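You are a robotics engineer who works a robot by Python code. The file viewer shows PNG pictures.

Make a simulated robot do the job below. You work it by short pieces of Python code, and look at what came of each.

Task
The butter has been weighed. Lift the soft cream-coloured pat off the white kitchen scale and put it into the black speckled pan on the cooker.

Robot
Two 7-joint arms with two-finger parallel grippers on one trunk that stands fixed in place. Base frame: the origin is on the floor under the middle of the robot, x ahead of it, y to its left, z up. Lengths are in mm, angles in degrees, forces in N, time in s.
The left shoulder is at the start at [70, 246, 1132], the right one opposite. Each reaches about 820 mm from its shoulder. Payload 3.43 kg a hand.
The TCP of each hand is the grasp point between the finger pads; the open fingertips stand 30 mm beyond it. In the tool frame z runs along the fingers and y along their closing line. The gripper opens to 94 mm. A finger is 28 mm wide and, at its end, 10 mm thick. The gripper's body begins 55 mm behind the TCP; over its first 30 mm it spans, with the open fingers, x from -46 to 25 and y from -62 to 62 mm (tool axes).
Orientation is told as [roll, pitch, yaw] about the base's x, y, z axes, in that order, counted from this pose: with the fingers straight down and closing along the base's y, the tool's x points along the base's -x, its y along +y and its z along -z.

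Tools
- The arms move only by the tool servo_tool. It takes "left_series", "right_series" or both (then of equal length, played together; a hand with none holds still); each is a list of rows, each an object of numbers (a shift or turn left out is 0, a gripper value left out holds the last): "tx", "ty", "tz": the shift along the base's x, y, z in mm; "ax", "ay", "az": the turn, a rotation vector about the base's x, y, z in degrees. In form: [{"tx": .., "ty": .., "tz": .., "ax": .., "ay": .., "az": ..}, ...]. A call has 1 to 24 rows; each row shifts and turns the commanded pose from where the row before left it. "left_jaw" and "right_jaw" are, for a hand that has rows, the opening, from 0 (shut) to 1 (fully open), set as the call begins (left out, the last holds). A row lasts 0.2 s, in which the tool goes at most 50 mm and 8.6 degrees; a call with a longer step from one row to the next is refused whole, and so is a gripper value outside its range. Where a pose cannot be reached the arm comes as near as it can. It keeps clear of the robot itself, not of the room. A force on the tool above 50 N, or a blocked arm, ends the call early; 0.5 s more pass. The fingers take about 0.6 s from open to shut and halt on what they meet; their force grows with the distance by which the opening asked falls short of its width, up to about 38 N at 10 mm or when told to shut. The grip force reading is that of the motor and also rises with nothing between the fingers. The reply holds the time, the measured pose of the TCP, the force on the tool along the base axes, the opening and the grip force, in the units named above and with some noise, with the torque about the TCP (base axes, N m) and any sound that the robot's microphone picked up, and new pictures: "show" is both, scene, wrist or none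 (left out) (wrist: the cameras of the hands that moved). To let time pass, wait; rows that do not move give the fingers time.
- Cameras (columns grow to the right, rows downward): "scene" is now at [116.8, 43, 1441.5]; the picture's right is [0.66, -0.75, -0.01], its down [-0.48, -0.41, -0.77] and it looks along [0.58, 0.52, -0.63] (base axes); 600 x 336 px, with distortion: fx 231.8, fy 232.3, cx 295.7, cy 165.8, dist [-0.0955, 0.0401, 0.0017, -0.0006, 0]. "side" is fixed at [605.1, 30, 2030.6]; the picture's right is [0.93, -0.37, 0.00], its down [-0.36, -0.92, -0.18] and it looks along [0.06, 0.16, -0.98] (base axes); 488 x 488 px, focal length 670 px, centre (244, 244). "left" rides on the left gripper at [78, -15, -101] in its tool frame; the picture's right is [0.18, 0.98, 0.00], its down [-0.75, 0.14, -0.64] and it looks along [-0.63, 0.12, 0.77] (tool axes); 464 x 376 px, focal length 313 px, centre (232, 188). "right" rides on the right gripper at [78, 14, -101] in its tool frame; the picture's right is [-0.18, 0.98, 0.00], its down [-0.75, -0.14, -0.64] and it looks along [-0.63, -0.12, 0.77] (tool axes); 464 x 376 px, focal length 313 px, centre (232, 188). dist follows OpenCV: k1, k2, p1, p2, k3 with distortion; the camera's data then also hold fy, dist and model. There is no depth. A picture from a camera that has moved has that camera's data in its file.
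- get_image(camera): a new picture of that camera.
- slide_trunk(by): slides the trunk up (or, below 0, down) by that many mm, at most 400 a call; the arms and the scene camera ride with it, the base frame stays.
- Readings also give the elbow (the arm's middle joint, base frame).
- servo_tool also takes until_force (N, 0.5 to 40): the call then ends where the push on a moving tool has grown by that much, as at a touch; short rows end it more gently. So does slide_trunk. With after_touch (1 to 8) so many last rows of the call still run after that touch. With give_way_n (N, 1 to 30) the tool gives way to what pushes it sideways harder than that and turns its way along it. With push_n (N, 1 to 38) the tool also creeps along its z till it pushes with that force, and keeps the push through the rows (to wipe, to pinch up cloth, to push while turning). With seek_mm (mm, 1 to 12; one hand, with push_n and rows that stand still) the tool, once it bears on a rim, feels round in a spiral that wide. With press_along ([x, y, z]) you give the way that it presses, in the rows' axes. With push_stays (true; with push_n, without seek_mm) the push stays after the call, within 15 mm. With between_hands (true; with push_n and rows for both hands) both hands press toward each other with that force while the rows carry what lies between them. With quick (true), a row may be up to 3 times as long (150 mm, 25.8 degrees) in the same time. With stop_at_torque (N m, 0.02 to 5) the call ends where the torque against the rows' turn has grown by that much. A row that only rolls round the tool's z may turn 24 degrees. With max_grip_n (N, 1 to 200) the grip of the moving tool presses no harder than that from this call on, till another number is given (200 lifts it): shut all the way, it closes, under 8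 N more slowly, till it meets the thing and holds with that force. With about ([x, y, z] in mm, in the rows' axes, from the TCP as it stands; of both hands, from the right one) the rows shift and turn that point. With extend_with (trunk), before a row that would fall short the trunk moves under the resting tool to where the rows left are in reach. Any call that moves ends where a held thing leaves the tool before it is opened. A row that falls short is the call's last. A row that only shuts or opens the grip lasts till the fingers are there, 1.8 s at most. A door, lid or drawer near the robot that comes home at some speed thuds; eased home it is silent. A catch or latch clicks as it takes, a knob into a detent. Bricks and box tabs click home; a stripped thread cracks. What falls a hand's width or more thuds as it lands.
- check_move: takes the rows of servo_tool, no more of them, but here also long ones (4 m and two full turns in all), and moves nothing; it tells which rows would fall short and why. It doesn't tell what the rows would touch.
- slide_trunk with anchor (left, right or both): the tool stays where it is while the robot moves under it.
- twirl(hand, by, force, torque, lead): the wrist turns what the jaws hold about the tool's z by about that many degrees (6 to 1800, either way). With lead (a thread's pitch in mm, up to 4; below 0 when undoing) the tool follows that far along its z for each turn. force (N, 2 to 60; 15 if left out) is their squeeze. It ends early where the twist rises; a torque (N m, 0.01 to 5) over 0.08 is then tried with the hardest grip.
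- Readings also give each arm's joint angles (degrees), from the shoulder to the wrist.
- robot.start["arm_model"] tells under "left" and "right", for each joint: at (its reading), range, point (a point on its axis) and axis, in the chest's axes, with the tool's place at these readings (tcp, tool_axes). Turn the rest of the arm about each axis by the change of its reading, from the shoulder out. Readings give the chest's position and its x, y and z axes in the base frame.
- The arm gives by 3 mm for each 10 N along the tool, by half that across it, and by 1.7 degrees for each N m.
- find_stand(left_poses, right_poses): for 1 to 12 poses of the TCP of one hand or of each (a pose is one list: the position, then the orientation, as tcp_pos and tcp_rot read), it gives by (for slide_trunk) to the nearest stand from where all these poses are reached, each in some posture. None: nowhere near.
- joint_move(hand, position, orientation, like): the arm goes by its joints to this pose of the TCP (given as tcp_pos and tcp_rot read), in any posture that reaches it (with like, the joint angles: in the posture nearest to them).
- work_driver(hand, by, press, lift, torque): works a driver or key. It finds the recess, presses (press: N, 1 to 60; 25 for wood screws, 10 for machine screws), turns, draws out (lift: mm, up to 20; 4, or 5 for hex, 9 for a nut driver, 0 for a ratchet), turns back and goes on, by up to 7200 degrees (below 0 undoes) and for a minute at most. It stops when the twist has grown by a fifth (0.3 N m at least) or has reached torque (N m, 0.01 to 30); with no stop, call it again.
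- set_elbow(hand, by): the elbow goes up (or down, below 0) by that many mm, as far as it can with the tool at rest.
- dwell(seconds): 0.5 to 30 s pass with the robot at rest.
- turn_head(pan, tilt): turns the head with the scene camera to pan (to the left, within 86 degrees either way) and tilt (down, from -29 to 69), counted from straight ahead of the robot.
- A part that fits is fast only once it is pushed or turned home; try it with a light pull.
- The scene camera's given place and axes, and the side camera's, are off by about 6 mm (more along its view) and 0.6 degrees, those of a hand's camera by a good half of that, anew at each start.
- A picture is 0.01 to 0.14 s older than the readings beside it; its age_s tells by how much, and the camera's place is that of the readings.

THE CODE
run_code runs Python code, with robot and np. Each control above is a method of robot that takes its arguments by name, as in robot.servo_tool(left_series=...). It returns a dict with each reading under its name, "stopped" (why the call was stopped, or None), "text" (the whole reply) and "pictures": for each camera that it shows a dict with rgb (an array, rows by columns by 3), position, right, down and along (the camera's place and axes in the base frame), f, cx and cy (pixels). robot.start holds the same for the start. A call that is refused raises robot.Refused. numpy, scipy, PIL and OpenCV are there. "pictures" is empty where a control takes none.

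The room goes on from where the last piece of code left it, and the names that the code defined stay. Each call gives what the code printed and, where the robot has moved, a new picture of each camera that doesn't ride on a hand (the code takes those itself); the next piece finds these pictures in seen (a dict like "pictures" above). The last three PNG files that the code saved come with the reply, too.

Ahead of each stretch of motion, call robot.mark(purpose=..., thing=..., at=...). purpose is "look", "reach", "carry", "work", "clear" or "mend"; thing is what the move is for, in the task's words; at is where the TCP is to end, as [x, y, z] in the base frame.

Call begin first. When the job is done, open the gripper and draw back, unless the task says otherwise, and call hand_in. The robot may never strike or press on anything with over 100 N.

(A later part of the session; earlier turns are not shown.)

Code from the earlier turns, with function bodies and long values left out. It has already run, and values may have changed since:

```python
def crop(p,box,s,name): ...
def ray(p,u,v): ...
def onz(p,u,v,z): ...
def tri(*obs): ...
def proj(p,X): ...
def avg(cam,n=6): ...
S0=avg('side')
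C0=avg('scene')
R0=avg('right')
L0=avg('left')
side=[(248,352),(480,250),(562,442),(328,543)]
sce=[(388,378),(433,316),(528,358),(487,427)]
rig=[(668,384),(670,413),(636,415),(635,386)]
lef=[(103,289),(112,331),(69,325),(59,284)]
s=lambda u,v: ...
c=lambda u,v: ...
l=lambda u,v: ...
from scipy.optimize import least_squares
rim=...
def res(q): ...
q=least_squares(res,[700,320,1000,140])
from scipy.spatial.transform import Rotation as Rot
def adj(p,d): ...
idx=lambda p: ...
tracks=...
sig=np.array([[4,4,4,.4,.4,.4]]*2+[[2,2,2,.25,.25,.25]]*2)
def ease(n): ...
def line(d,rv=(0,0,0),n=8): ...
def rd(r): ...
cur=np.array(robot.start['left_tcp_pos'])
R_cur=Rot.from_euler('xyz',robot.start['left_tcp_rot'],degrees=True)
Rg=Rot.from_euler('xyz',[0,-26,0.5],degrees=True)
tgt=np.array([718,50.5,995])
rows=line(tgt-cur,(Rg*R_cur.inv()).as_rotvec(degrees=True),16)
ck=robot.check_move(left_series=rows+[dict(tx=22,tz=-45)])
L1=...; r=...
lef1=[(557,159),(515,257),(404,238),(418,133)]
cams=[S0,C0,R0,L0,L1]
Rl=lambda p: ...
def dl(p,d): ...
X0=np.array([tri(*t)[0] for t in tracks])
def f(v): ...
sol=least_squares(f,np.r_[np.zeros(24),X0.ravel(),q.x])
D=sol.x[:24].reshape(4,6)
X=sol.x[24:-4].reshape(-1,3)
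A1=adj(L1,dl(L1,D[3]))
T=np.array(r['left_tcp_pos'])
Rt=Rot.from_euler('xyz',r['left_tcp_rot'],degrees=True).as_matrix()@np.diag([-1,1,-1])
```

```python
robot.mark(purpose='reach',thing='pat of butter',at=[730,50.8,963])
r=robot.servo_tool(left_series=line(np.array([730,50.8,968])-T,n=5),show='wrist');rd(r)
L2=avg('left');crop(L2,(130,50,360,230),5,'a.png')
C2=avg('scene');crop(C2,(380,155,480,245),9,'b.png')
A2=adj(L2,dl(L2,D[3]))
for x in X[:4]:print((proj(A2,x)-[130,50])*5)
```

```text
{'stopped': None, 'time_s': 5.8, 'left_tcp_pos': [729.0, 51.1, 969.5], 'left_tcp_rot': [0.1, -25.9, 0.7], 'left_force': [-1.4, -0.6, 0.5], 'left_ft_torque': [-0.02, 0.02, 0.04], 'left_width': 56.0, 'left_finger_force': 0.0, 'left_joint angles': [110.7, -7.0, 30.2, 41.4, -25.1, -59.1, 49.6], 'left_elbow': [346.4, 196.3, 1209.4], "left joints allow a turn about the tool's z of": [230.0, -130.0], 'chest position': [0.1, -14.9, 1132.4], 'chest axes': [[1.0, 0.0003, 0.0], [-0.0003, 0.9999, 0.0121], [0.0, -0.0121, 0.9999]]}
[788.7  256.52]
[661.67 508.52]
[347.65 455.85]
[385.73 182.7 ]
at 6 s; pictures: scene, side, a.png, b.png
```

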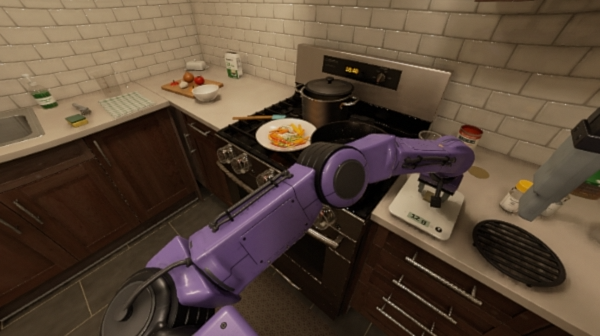

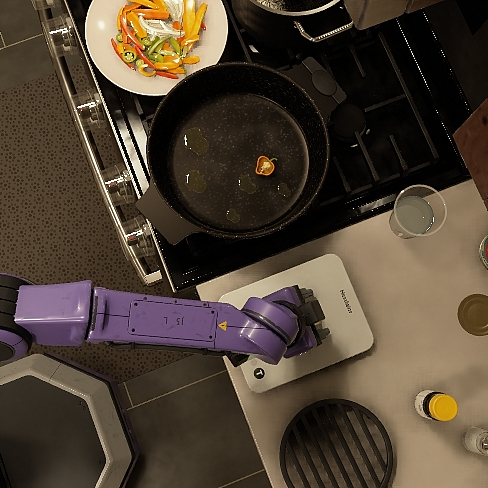

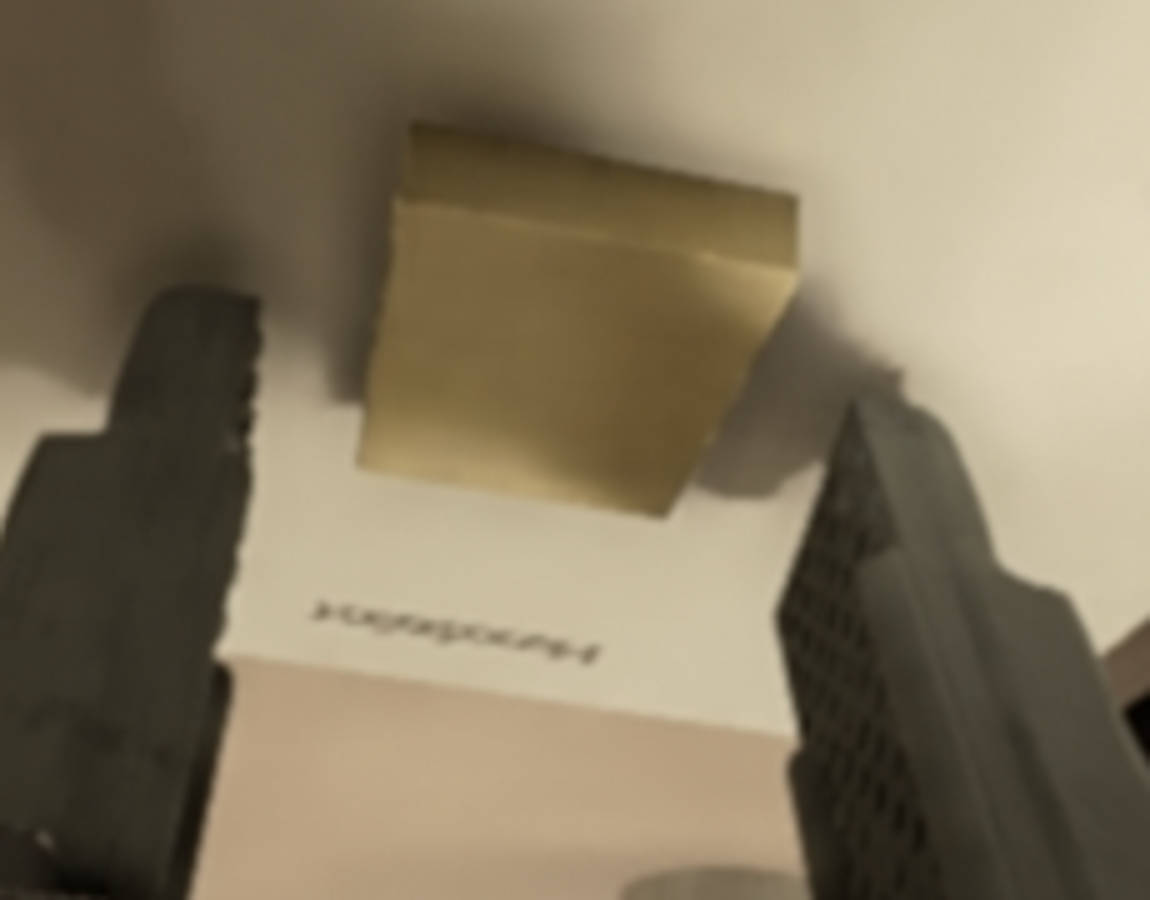

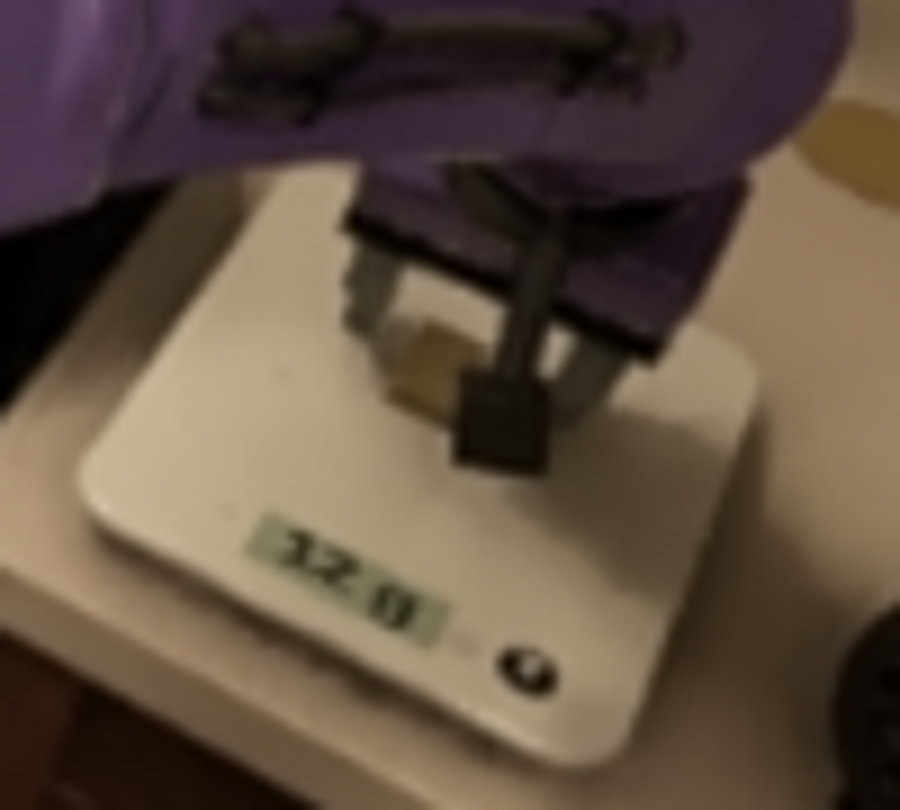

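```python
r=robot.servo_tool(left_series=[dict(tz=-0.9)]*14+[dict(tz=1.2)],until_force=2,after_touch=1,show='wrist');print(r['text'])
L3=avg('left');crop(L3,(130,50,360,230),5,'a.png')
C3=avg('scene');crop(C3,(380,155,480,245),9,'b.png')
```

```text
time_s: 8.0
left_tcp_pos: [730.0, 50.7, 966.2]
left_tcp_rot: [-0.1, -26.0, 0.7]
left_force: [-0.2, -0.2, 1.0]
left_ft_torque: [0.02, 0.02, -0.01]
left_width: 56.0
left_finger_force: 0.1
left_joint angles: [110.3, -7.2, 30.0, 41.2, -25.1, -58.7, 49.5]
left_elbow: [347.5, 195.6, 1207.2]
right_tcp_pos: [348.1, -83.4, 1313.9]
right_tcp_rot: [0.2, -0.1, 0.4]
right_force: [1.1, 0.3, 0.2]
right_ft_torque: [0.02, 0.02, 0.01]
right_width: 94.2
right_finger_force: 0.0
right_joint angles: [155.1, 23.7, 74.7, 85.9, 95.5, 138.0, -169.7]
right_elbow: [192.7, -337.3, 1379.3]
left joints allow a turn about the tool's z of: [230.0, -130.0]
a touch in row 7; it went on from row 15
trunk travel left (down, up): [-712.0, 128.0]
chest position: [0.0, -15.0, 1132.4]
chest axes: [[1.0, 0.0003, 0.0001], [-0.0003, 0.9999, 0.0122], [-0.0001, -0.0122, 0.9999]]
head pan, tilt: [41.5, 39.7]
at 8 s; pictures: scene, side, a.png, b.png
```

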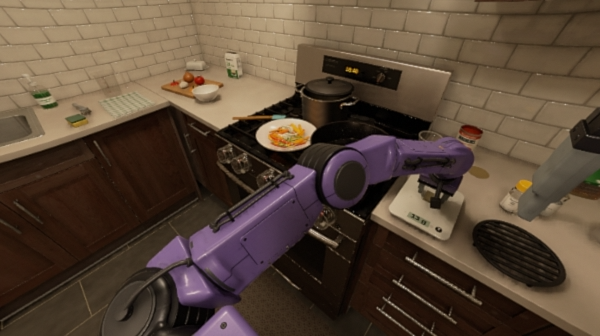

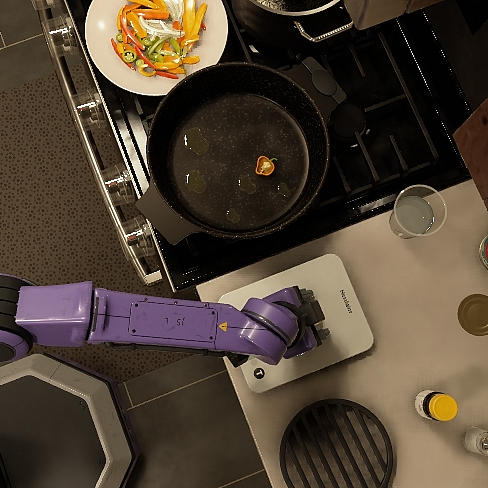

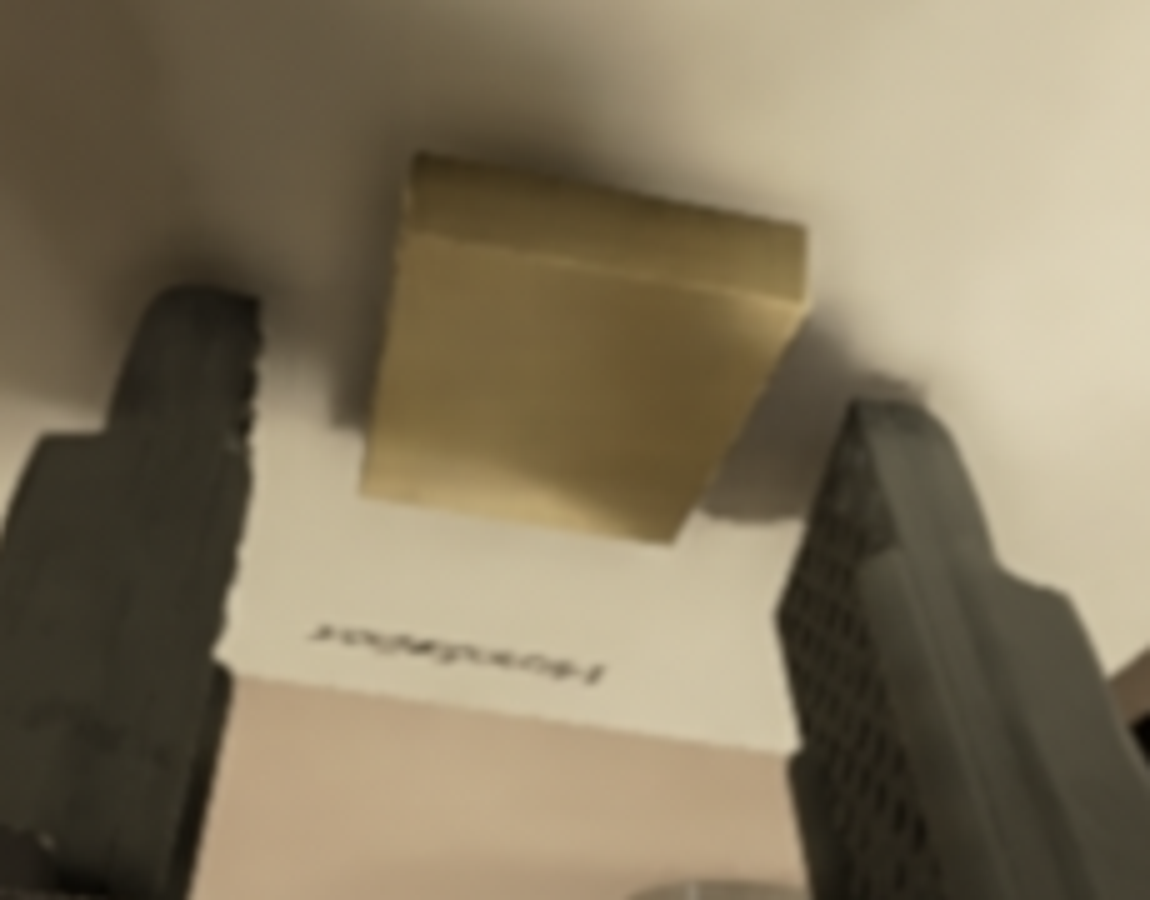

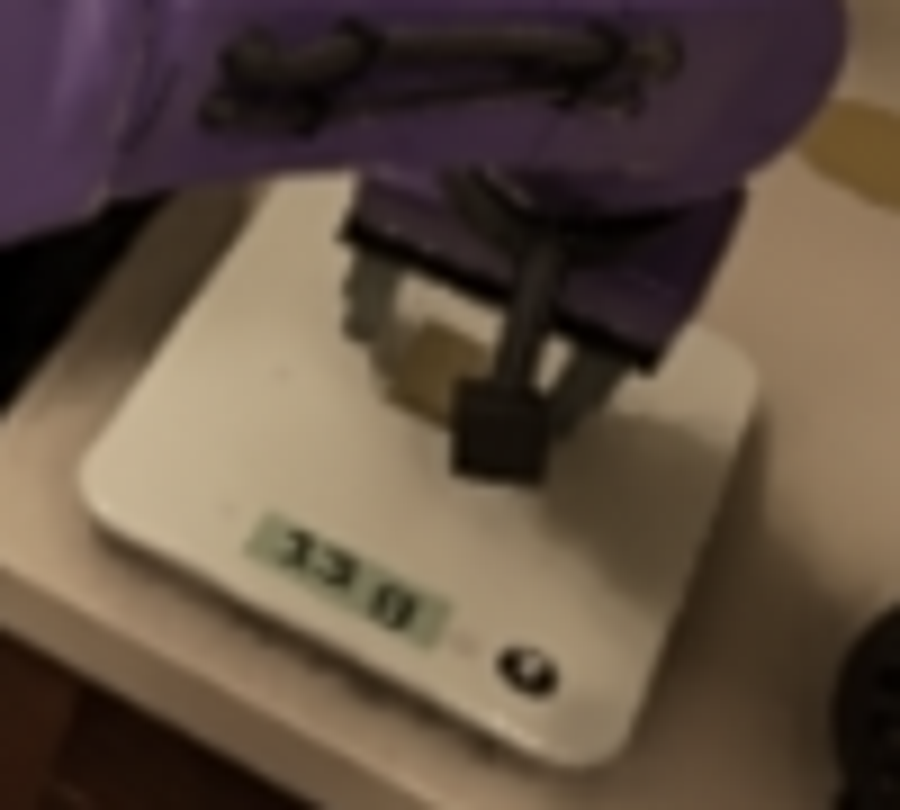

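```python
robot.mark(purpose='reach',thing='pat of butter',at=[730,50.7,966])
r=robot.servo_tool(left_series=[dict(tx=0)],left_jaw=0,max_grip_n=2.5,show='wrist');rd(r)
L4=avg('left');crop(L4,(130,50,360,230),5,'a.png')
C4=avg('scene');crop(C4,(380,155,480,245),9,'b.png')
```

```text
{'stopped': None, 'time_s': 10.3, 'left_tcp_pos': [729.7, 50.4, 969.0], 'left_tcp_rot': [0.2, -26.0, 0.6], 'left_force': [0.5, 0.5, 0.1], 'left_mean force': [0.03, 0.01, 0.12], 'left_ft_torque': [0.02, -0.01, 0.01], 'left_width': 27.9, 'left_finger_force': 3.4, 'left_joint angles': [110.4, -7.3, 29.9, 41.1, -25.1, -59.0, 49.6], 'left_elbow': [347.5, 195.6, 1207.2], "left joints allow a turn about the tool's z of": [230.0, -130.0], 'chest position': [-0.1, -15.0, 1132.4], 'chest axes': [[1.0, 0.0003, 0.0002], [-0.0003, 0.9999, 0.0122], [-0.0002, -0.0122, 0.9999]]}
at 10 s; pictures: scene, side, a.png, b.png
```

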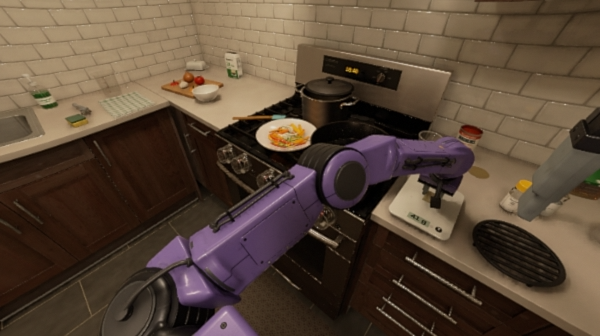

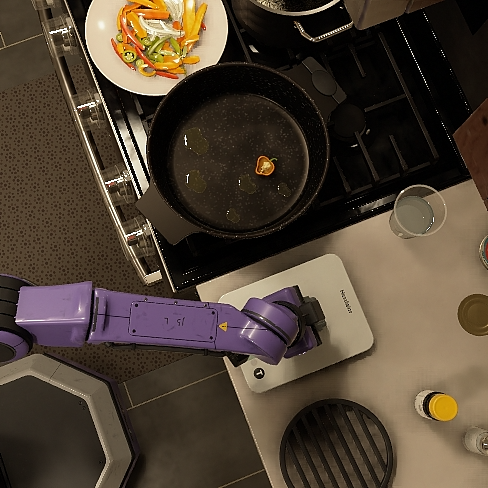

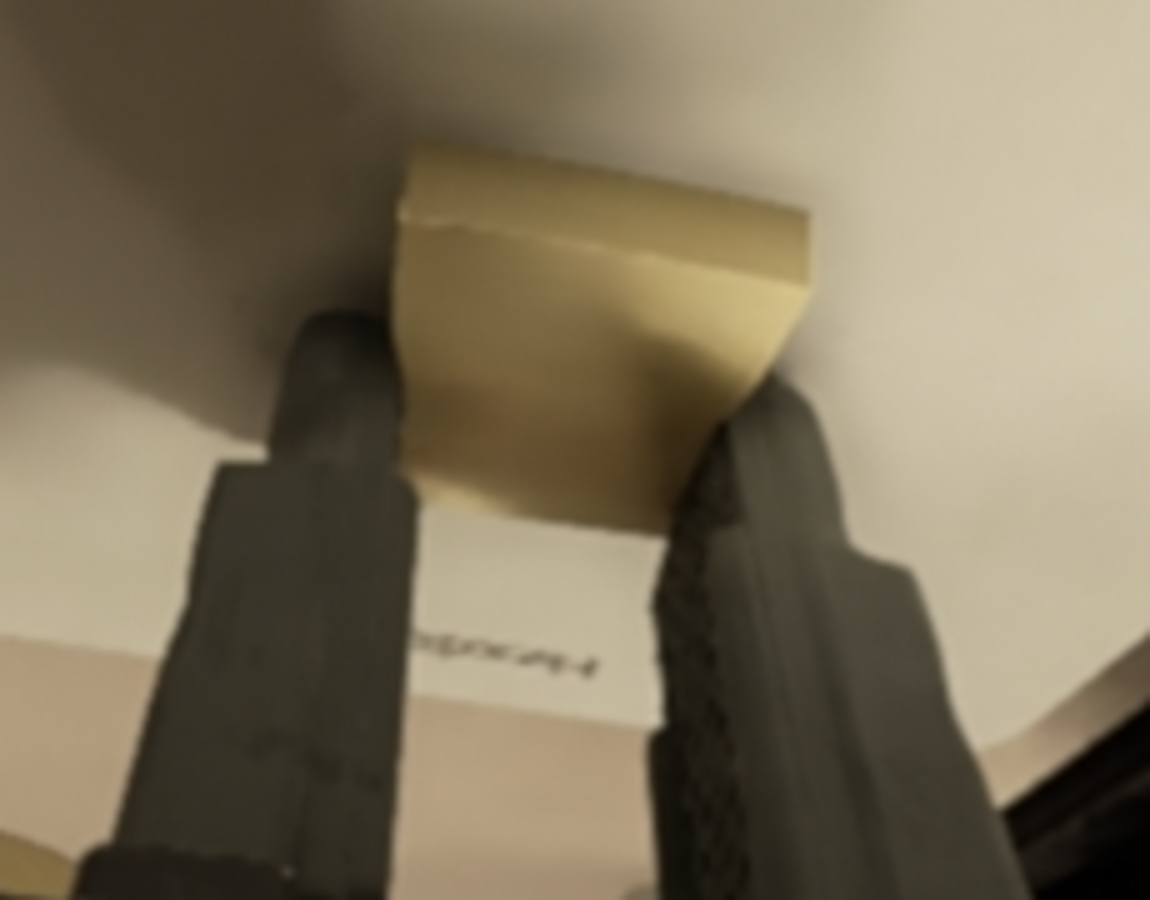

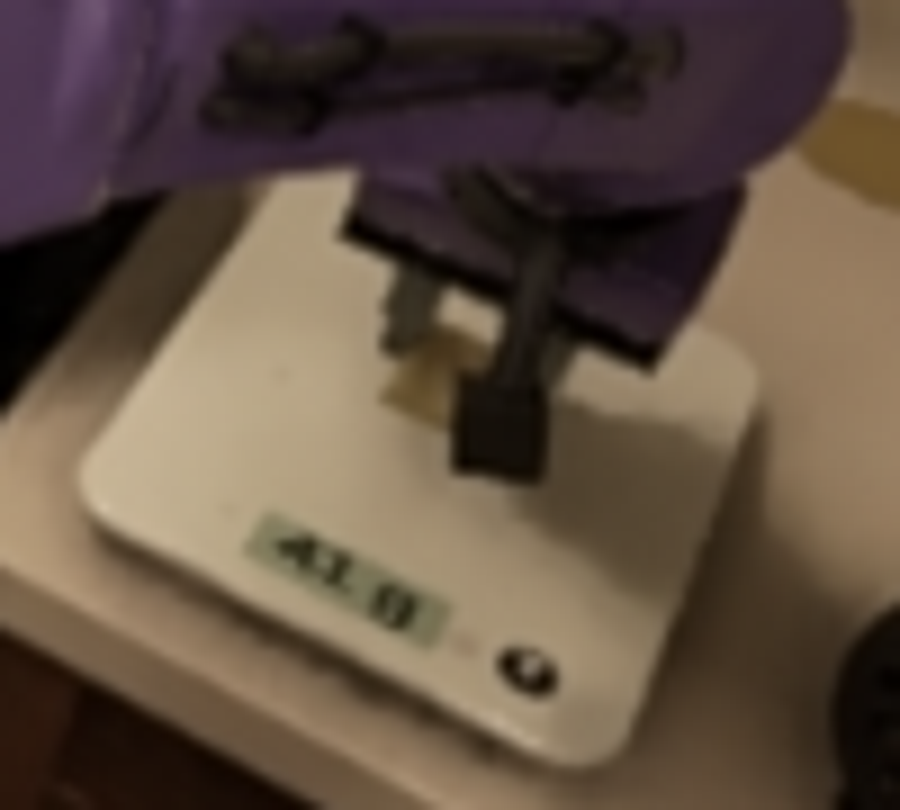

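```python
robot.mark(purpose='carry',thing='pat of butter',at=[726,52,1002])
r=robot.servo_tool(left_series=line([-4,1,35],n=5),max_grip_n=1.5,show='both');rd(r)
L5=r['pictures']['left'];crop(L5,(130,50,360,230),5,'a.png')
crop(r['pictures']['scene'],(380,155,480,245),9,'b.png')
```

```text
{'stopped': None, 'time_s': 11.7, 'left_tcp_pos': [725.5, 50.3, 1001.7], 'left_tcp_rot': [0.2, -26.0, 0.6], 'left_force': [0.0, -0.2, 0.2], 'left_ft_torque': [0.0, -0.02, -0.04], 'left_width': 27.8, 'left_finger_force': 1.2, 'left_joint angles': [114.7, -6.5, 30.7, 43.1, -23.1, -61.9, 50.0], 'left_elbow': [340.1, 198.5, 1229.0], "left joints allow a turn about the tool's z of": [230.0, -130.0], 'chest position': [-0.1, -14.9, 1132.4], 'chest axes': [[1.0, 0.0003, 0.0002], [-0.0003, 0.9999, 0.0122], [-0.0002, -0.0122, 0.9999]]}
at 12 s; pictures: scene, side, a.png, b.png
```

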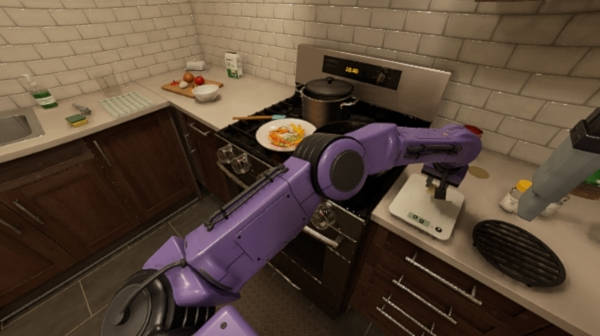

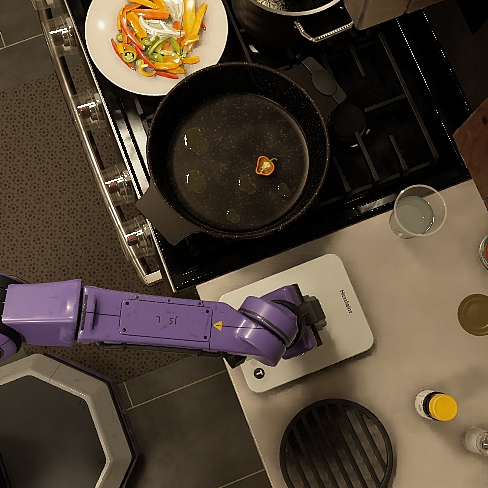

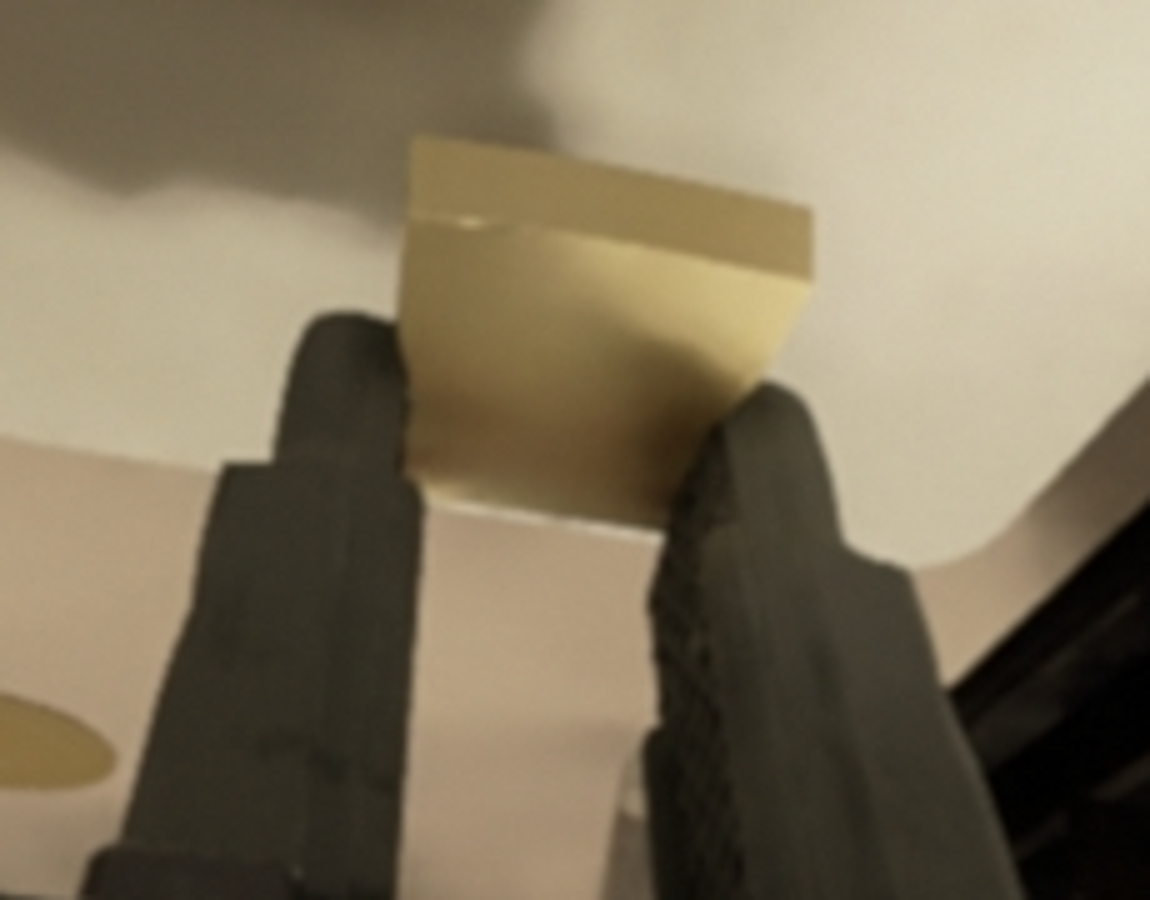

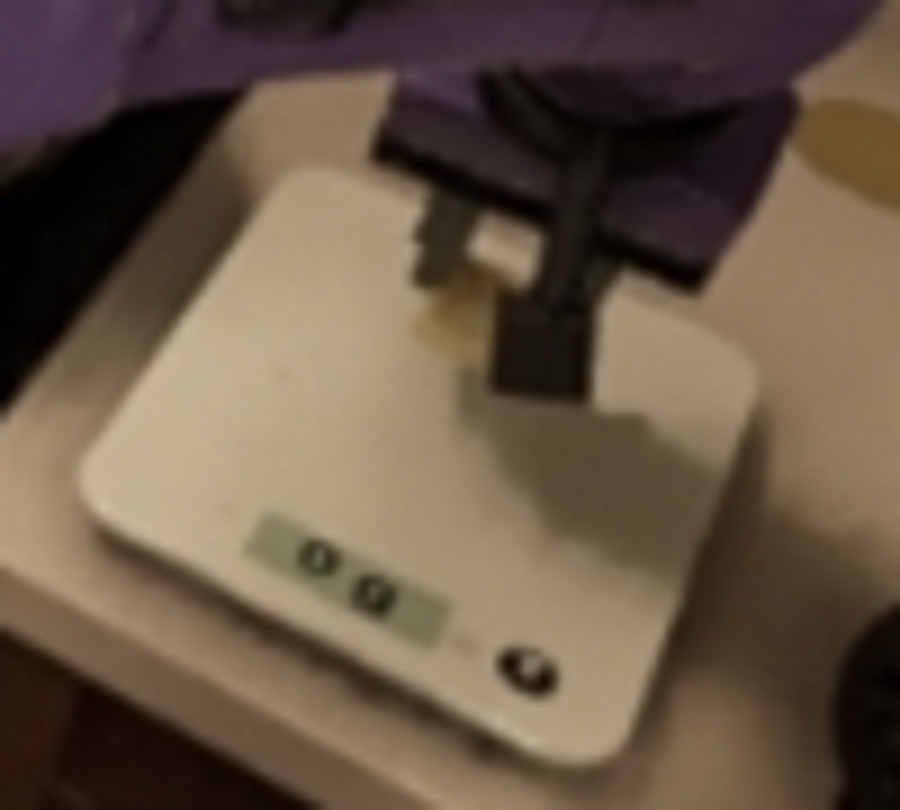

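```python
def bez(Ps,n):
    Ps=np.array(Ps,float);t=ease(n)[:,None]
    B=(1-t)**3*Ps[0]+3*(1-t)**2*t*Ps[1]+3*(1-t)*t**2*Ps[2]+t**3*Ps[3]
    return B,[dict(tx=float(a),ty=float(b),tz=float(c_)) for a,b,c_ in np.diff(B,axis=0)]
B,rows=bez([[726,51,1001.5],[718,70,1108],[726,362,1132],[734,362,1010]],18)
print(B)
ck=robot.check_move(left_series=rows+[dict(tz=-35)]);print(ck['text'])
if 'every row' in ck['text']:
    robot.mark(purpose='carry',thing='pat of butter',at=[734,362,985])
    r=robot.servo_tool(left_series=rows,show='both');rd(r)
    L6=r['pictures']['left'];crop(L6,(0,0,464,376),2,'a.png')
    crop(r['pictures']['side'],(100,30,380,280),4,'b.png')
```

```text
[[ 726.     51.   1001.5 ]
 [ 725.79   51.57 1004.33]
 [ 725.23   53.9  1012.16]
 [ 724.48   59.49 1023.78]
 [ 723.7    70.1  1037.75]
 [ 723.07   87.1  1052.53]
 [ 722.73  110.98 1066.59]
 [ 722.75  141.21 1078.51]
 [ 723.18  176.22 1087.09]
 [ 724.    213.62 1091.44]
 [ 725.15  250.64 1091.06]
 [ 726.54  284.5  1085.94]
 [ 728.06  312.97 1076.56]
 [ 729.58  334.63 1063.88]
 [ 731.    349.18 1049.34]
 [ 732.23  357.42 1034.73]
 [ 733.18  360.99 1022.04]
 [ 733.79  361.93 1013.23]
 [ 734.    362.   1010.  ]]
every row is in reach
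{'stopped': None, 'time_s': 16.5, 'left_tcp_pos': [734.1, 361.3, 1010.3], 'left_tcp_rot': [0.3, -26.0, 0.6], 'left_force': [0.0, -0.8, -0.1], 'left_ft_torque': [0.02, 0.01, -0.04], 'left_width': 27.8, 'left_finger_force': 1.5, 'left_joint angles': [116.1, 27.0, 31.5, 46.8, -25.6, -60.5, 19.2], 'left_elbow': [315.8, 361.8, 1226.5], "left joints allow a turn about the tool's z of": [200.0, -170.0], 'chest position': [-1.2, -14.6, 1134.0], 'chest axes': [[1.0, 0.0003, 0.0002], [-0.0003, 0.9999, 0.0113], [-0.0002, -0.0113, 0.9999]]}
Traceback (most recent call last):
  File "code13", line 13, in <module>
    crop(r['pictures']['side'],(100,30,380,280),4,'b.png')
         ~~~~~~~~~~~~~^^^^^^^^
KeyError: 'side'
at 16 s; pictures: scene, side, a.png
```

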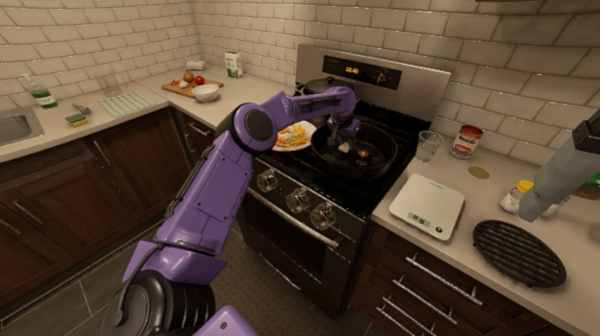

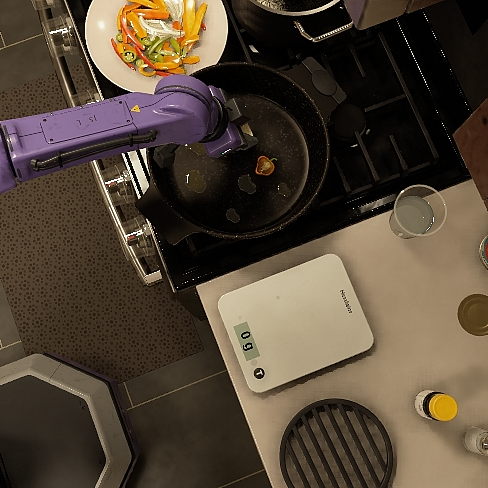

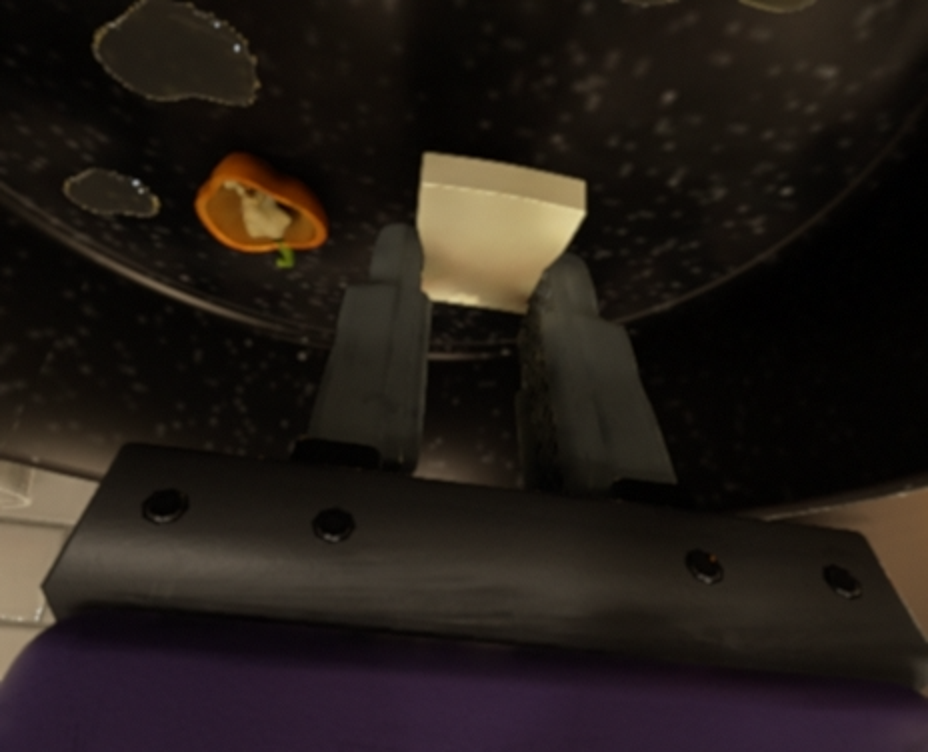

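```python
A6=adj(L6,dl(L6,D[3]));cs=[adj(p,d) for p,d in zip(cams,D)]
for k,uv in((6,(177,52)),(7,(111,193)),(5,(264,218))):
    ob=[(cs[idx(p)],u,w) for p,u,w in tracks[k]]
    print(tri(*ob,(A6,uv[0]/2,uv[1]/2)),tri(*[o for o,t in zip(ob,tracks[k]) if t[0] is L0],(A6,uv[0]/2,uv[1]/2)))
S6=avg('side',4);S6['rgb']=(255*(S6['rgb']/255.)**.6).astype(np.uint8);crop(S6,(120,50,340,250),5,'b.png')
C6=avg('scene',4);C6['rgb']=(255*(C6['rgb']/255.)**.6).astype(np.uint8);crop(C6,(290,80,410,190),8,'c.png')
```

```text
(array([727.2, 288.9, 950.7]), [0.1, 0.6, 0.1, 0.6]) (array([726.6, 289.1, 951.9]), [0.3, 0.3])
(array([781. , 257.8, 950.6]), [0.2, 1.7, 1.0, 2.1]) (array([777.4, 259.6, 954.9]), [0.8, 0.8])
(array([765.4, 304.7, 960.6]), [0.9, 2.3, 0.5, 1.3, 2.9]) (array([760.8, 306. , 966.4]), [1.2, 1.2])
at 16 s; pictures: b.png, c.png
```

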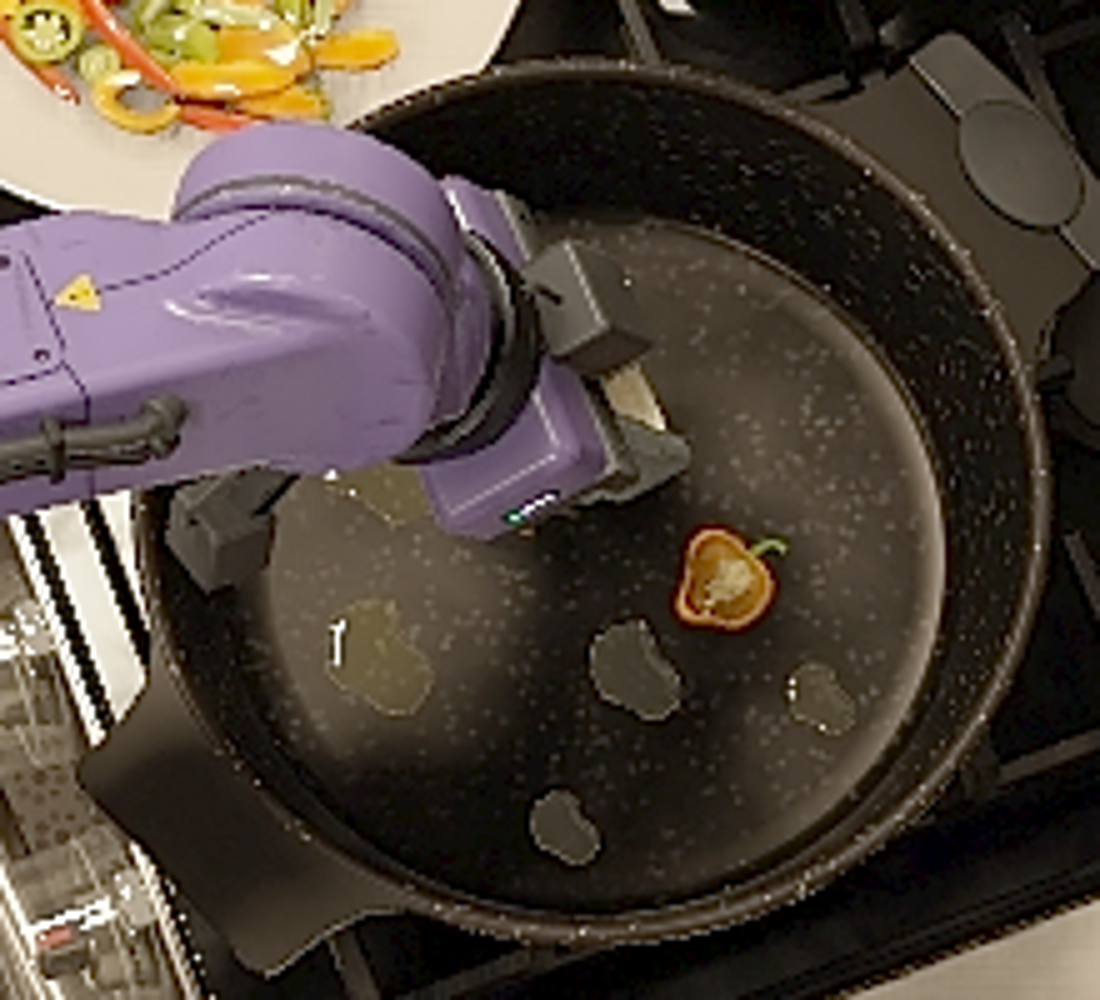

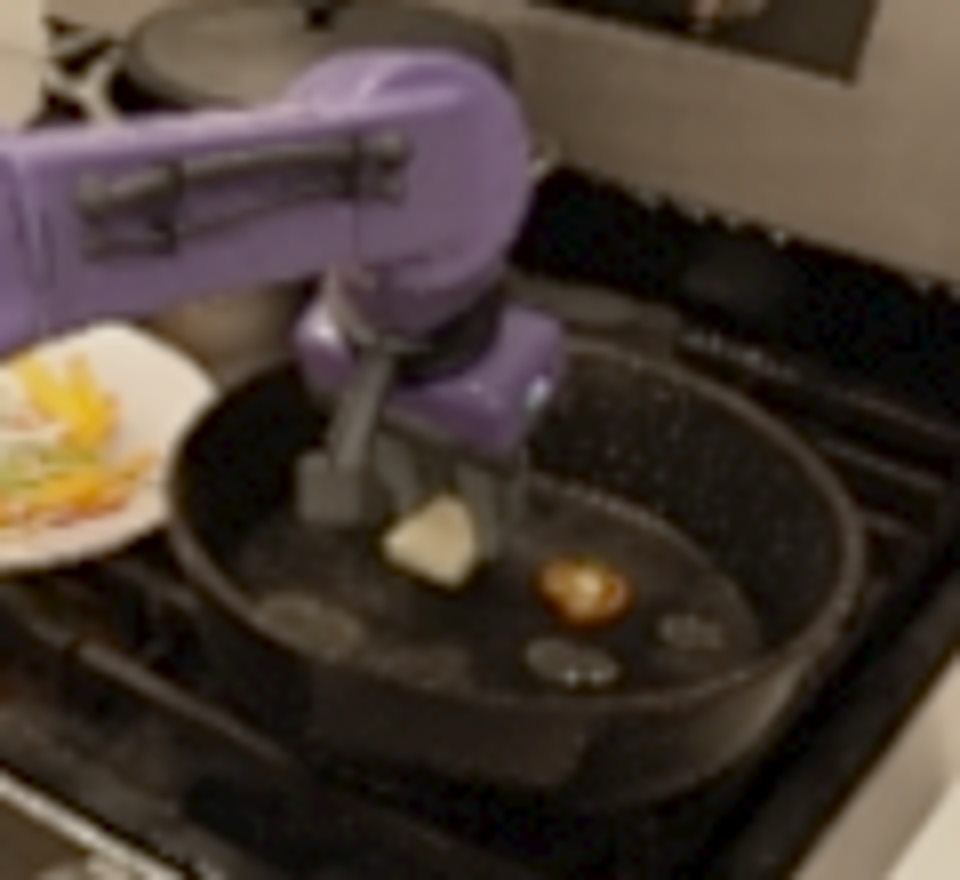

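```python
robot.mark(purpose='carry',thing='pat of butter',at=[734,362,987])
r=robot.servo_tool(left_series=[dict(tz=-z) for z in(4,5,4,3,2,1.5,1,1,.8,.7)],until_force=2,show='both');print(r['text'])
L7=r['pictures']['left'];crop(L7,(130,50,360,230),5,'a.png')
crop(L6,(130,50,360,230),5,'b.png')
```

```text
time_s: 18.8
left_tcp_pos: [733.1, 361.8, 988.5]
left_tcp_rot: [0.3, -26.0, 0.6]
left_force: [0.1, -1.1, 1.7]
left_ft_torque: [0.05, -0.02, 0.01]
left_width: 27.8
left_finger_force: 1.7
left_joint angles: [114.5, 27.0, 30.8, 47.7, -26.4, -57.3, 18.6]
left_elbow: [320.3, 364.2, 1218.4]
right_tcp_pos: [347.9, -83.4, 1314.0]
right_tcp_rot: [0.2, -0.1, 0.4]
right_force: [-0.3, 0.1, -0.4]
right_ft_torque: [-0.04, -0.01, 0.02]
right_width: 94.2
right_finger_force: 0.1
right_joint angles: [155.1, 24.0, 74.7, 86.1, 95.4, 138.0, -169.7]
right_elbow: [193.8, -341.3, 1380.4]
left joints allow a turn about the tool's z of: [200.0, -170.0]
trunk travel left (down, up): [-712.0, 128.0]
chest position: [-1.4, -14.6, 1134.1]
chest axes: [[1.0, 0.0003, 0.0004], [-0.0003, 0.9999, 0.0113], [-0.0004, -0.0113, 0.9999]]
head pan, tilt: [41.5, 39.7]
at 19 s; pictures: scene, side, a.png, b.png
```

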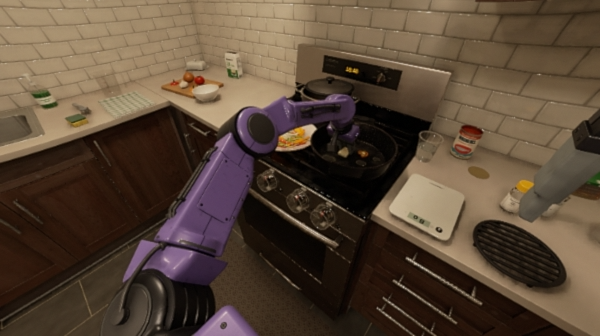

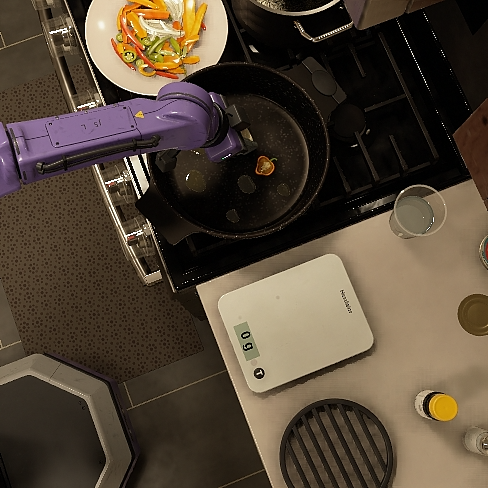

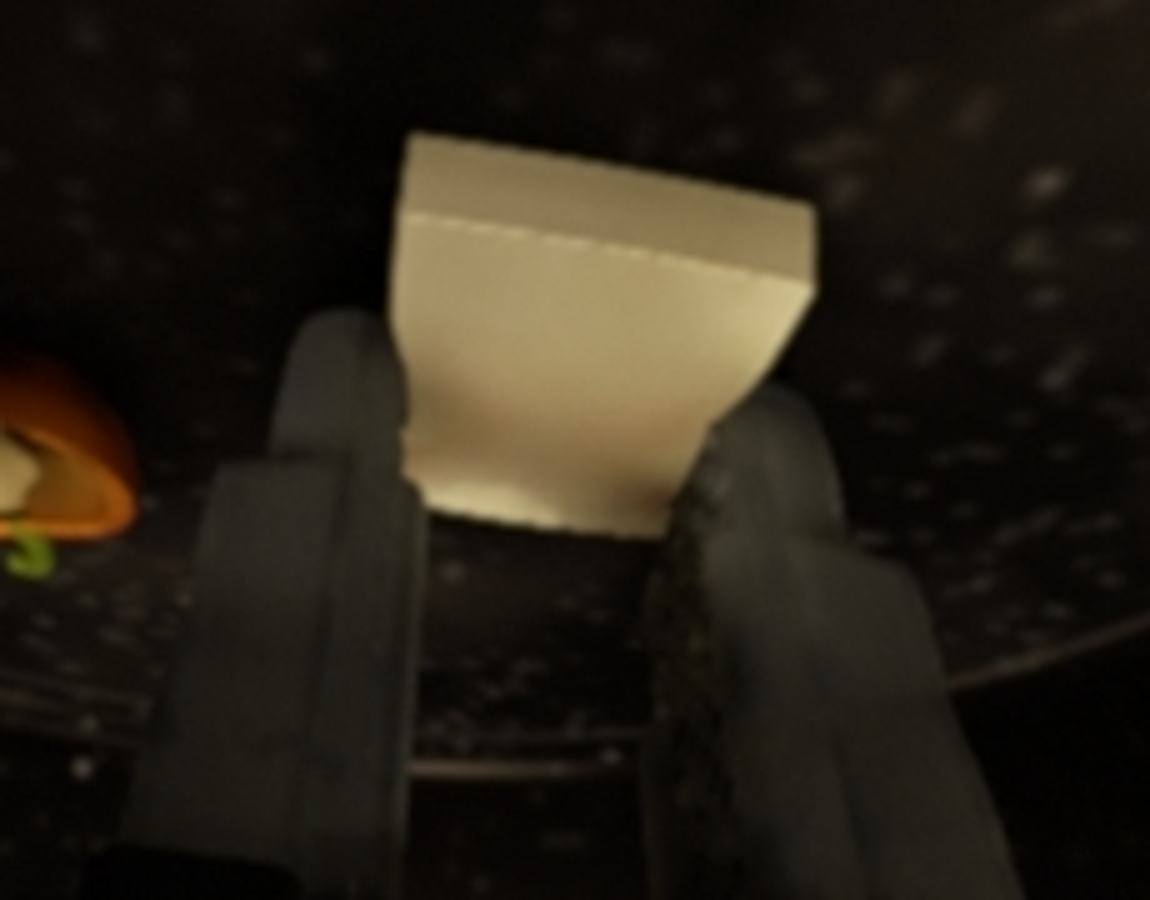

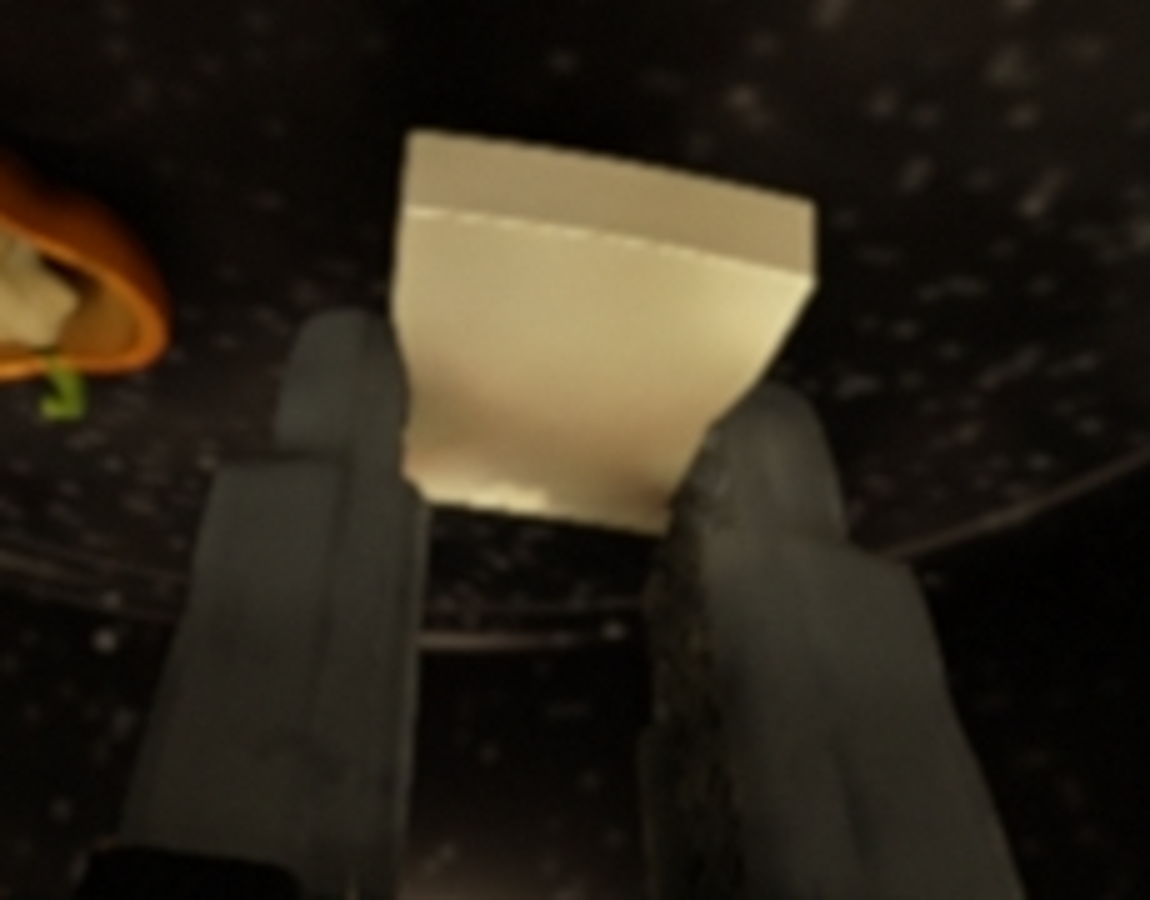

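```python
end=[560,345,1180]
B,rows=bez([[733,362,988],[731,362,1090],[660,355,1150],end],12)
print(robot.check_move(left_series=rows)['text'])
robot.mark(purpose='clear',thing='pat of butter',at=end)
r=robot.servo_tool(left_series=[dict(tx=0)],left_jaw=0.5,show='wrist');rd(r)
crop(r['pictures']['left'],(130,50,360,230),5,'a.png')
print(B)
```

```text
every row is in reach
{'stopped': None, 'time_s': 20.1, 'left_tcp_pos': [733.2, 361.8, 989.4], 'left_tcp_rot': [0.5, -26.1, 0.5], 'left_force': [0.5, 0.5, -0.2], 'left_mean force': [0.42, -0.24, 0.53], 'left_ft_torque': [0.01, 0.0, 0.01], 'left_width': 46.7, 'left_finger_force': 0.1, 'left_joint angles': [114.7, 27.1, 30.7, 48.0, -26.5, -57.1, 18.6], 'left_elbow': [320.3, 364.2, 1218.4], "left joints allow a turn about the tool's z of": [200.0, -170.0], 'chest position': [-1.3, -14.6, 1134.0], 'chest axes': [[1.0, 0.0003, 0.0003], [-0.0003, 0.9999, 0.0112], [-0.0003, -0.0112, 0.9999]]}
[[ 733.    362.    988.  ]
 [ 732.8   361.99  993.97]
 [ 731.44  361.89 1009.98]
 [ 727.16  361.5  1032.78]
 [ 718.23  360.66 1059.07]
 [ 703.58  359.24 1085.91]
 [ 683.25  357.25 1111.  ]
 [ 658.41  354.8  1132.77]
 [ 631.23  352.1  1150.41]
 [ 604.6   349.45 1163.69]
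 [ 581.73  347.17 1172.83]
 [ 565.87  345.59 1178.19]
 [ 560.    345.   1180.  ]]
at 20 s; pictures: scene, side, a.png
```

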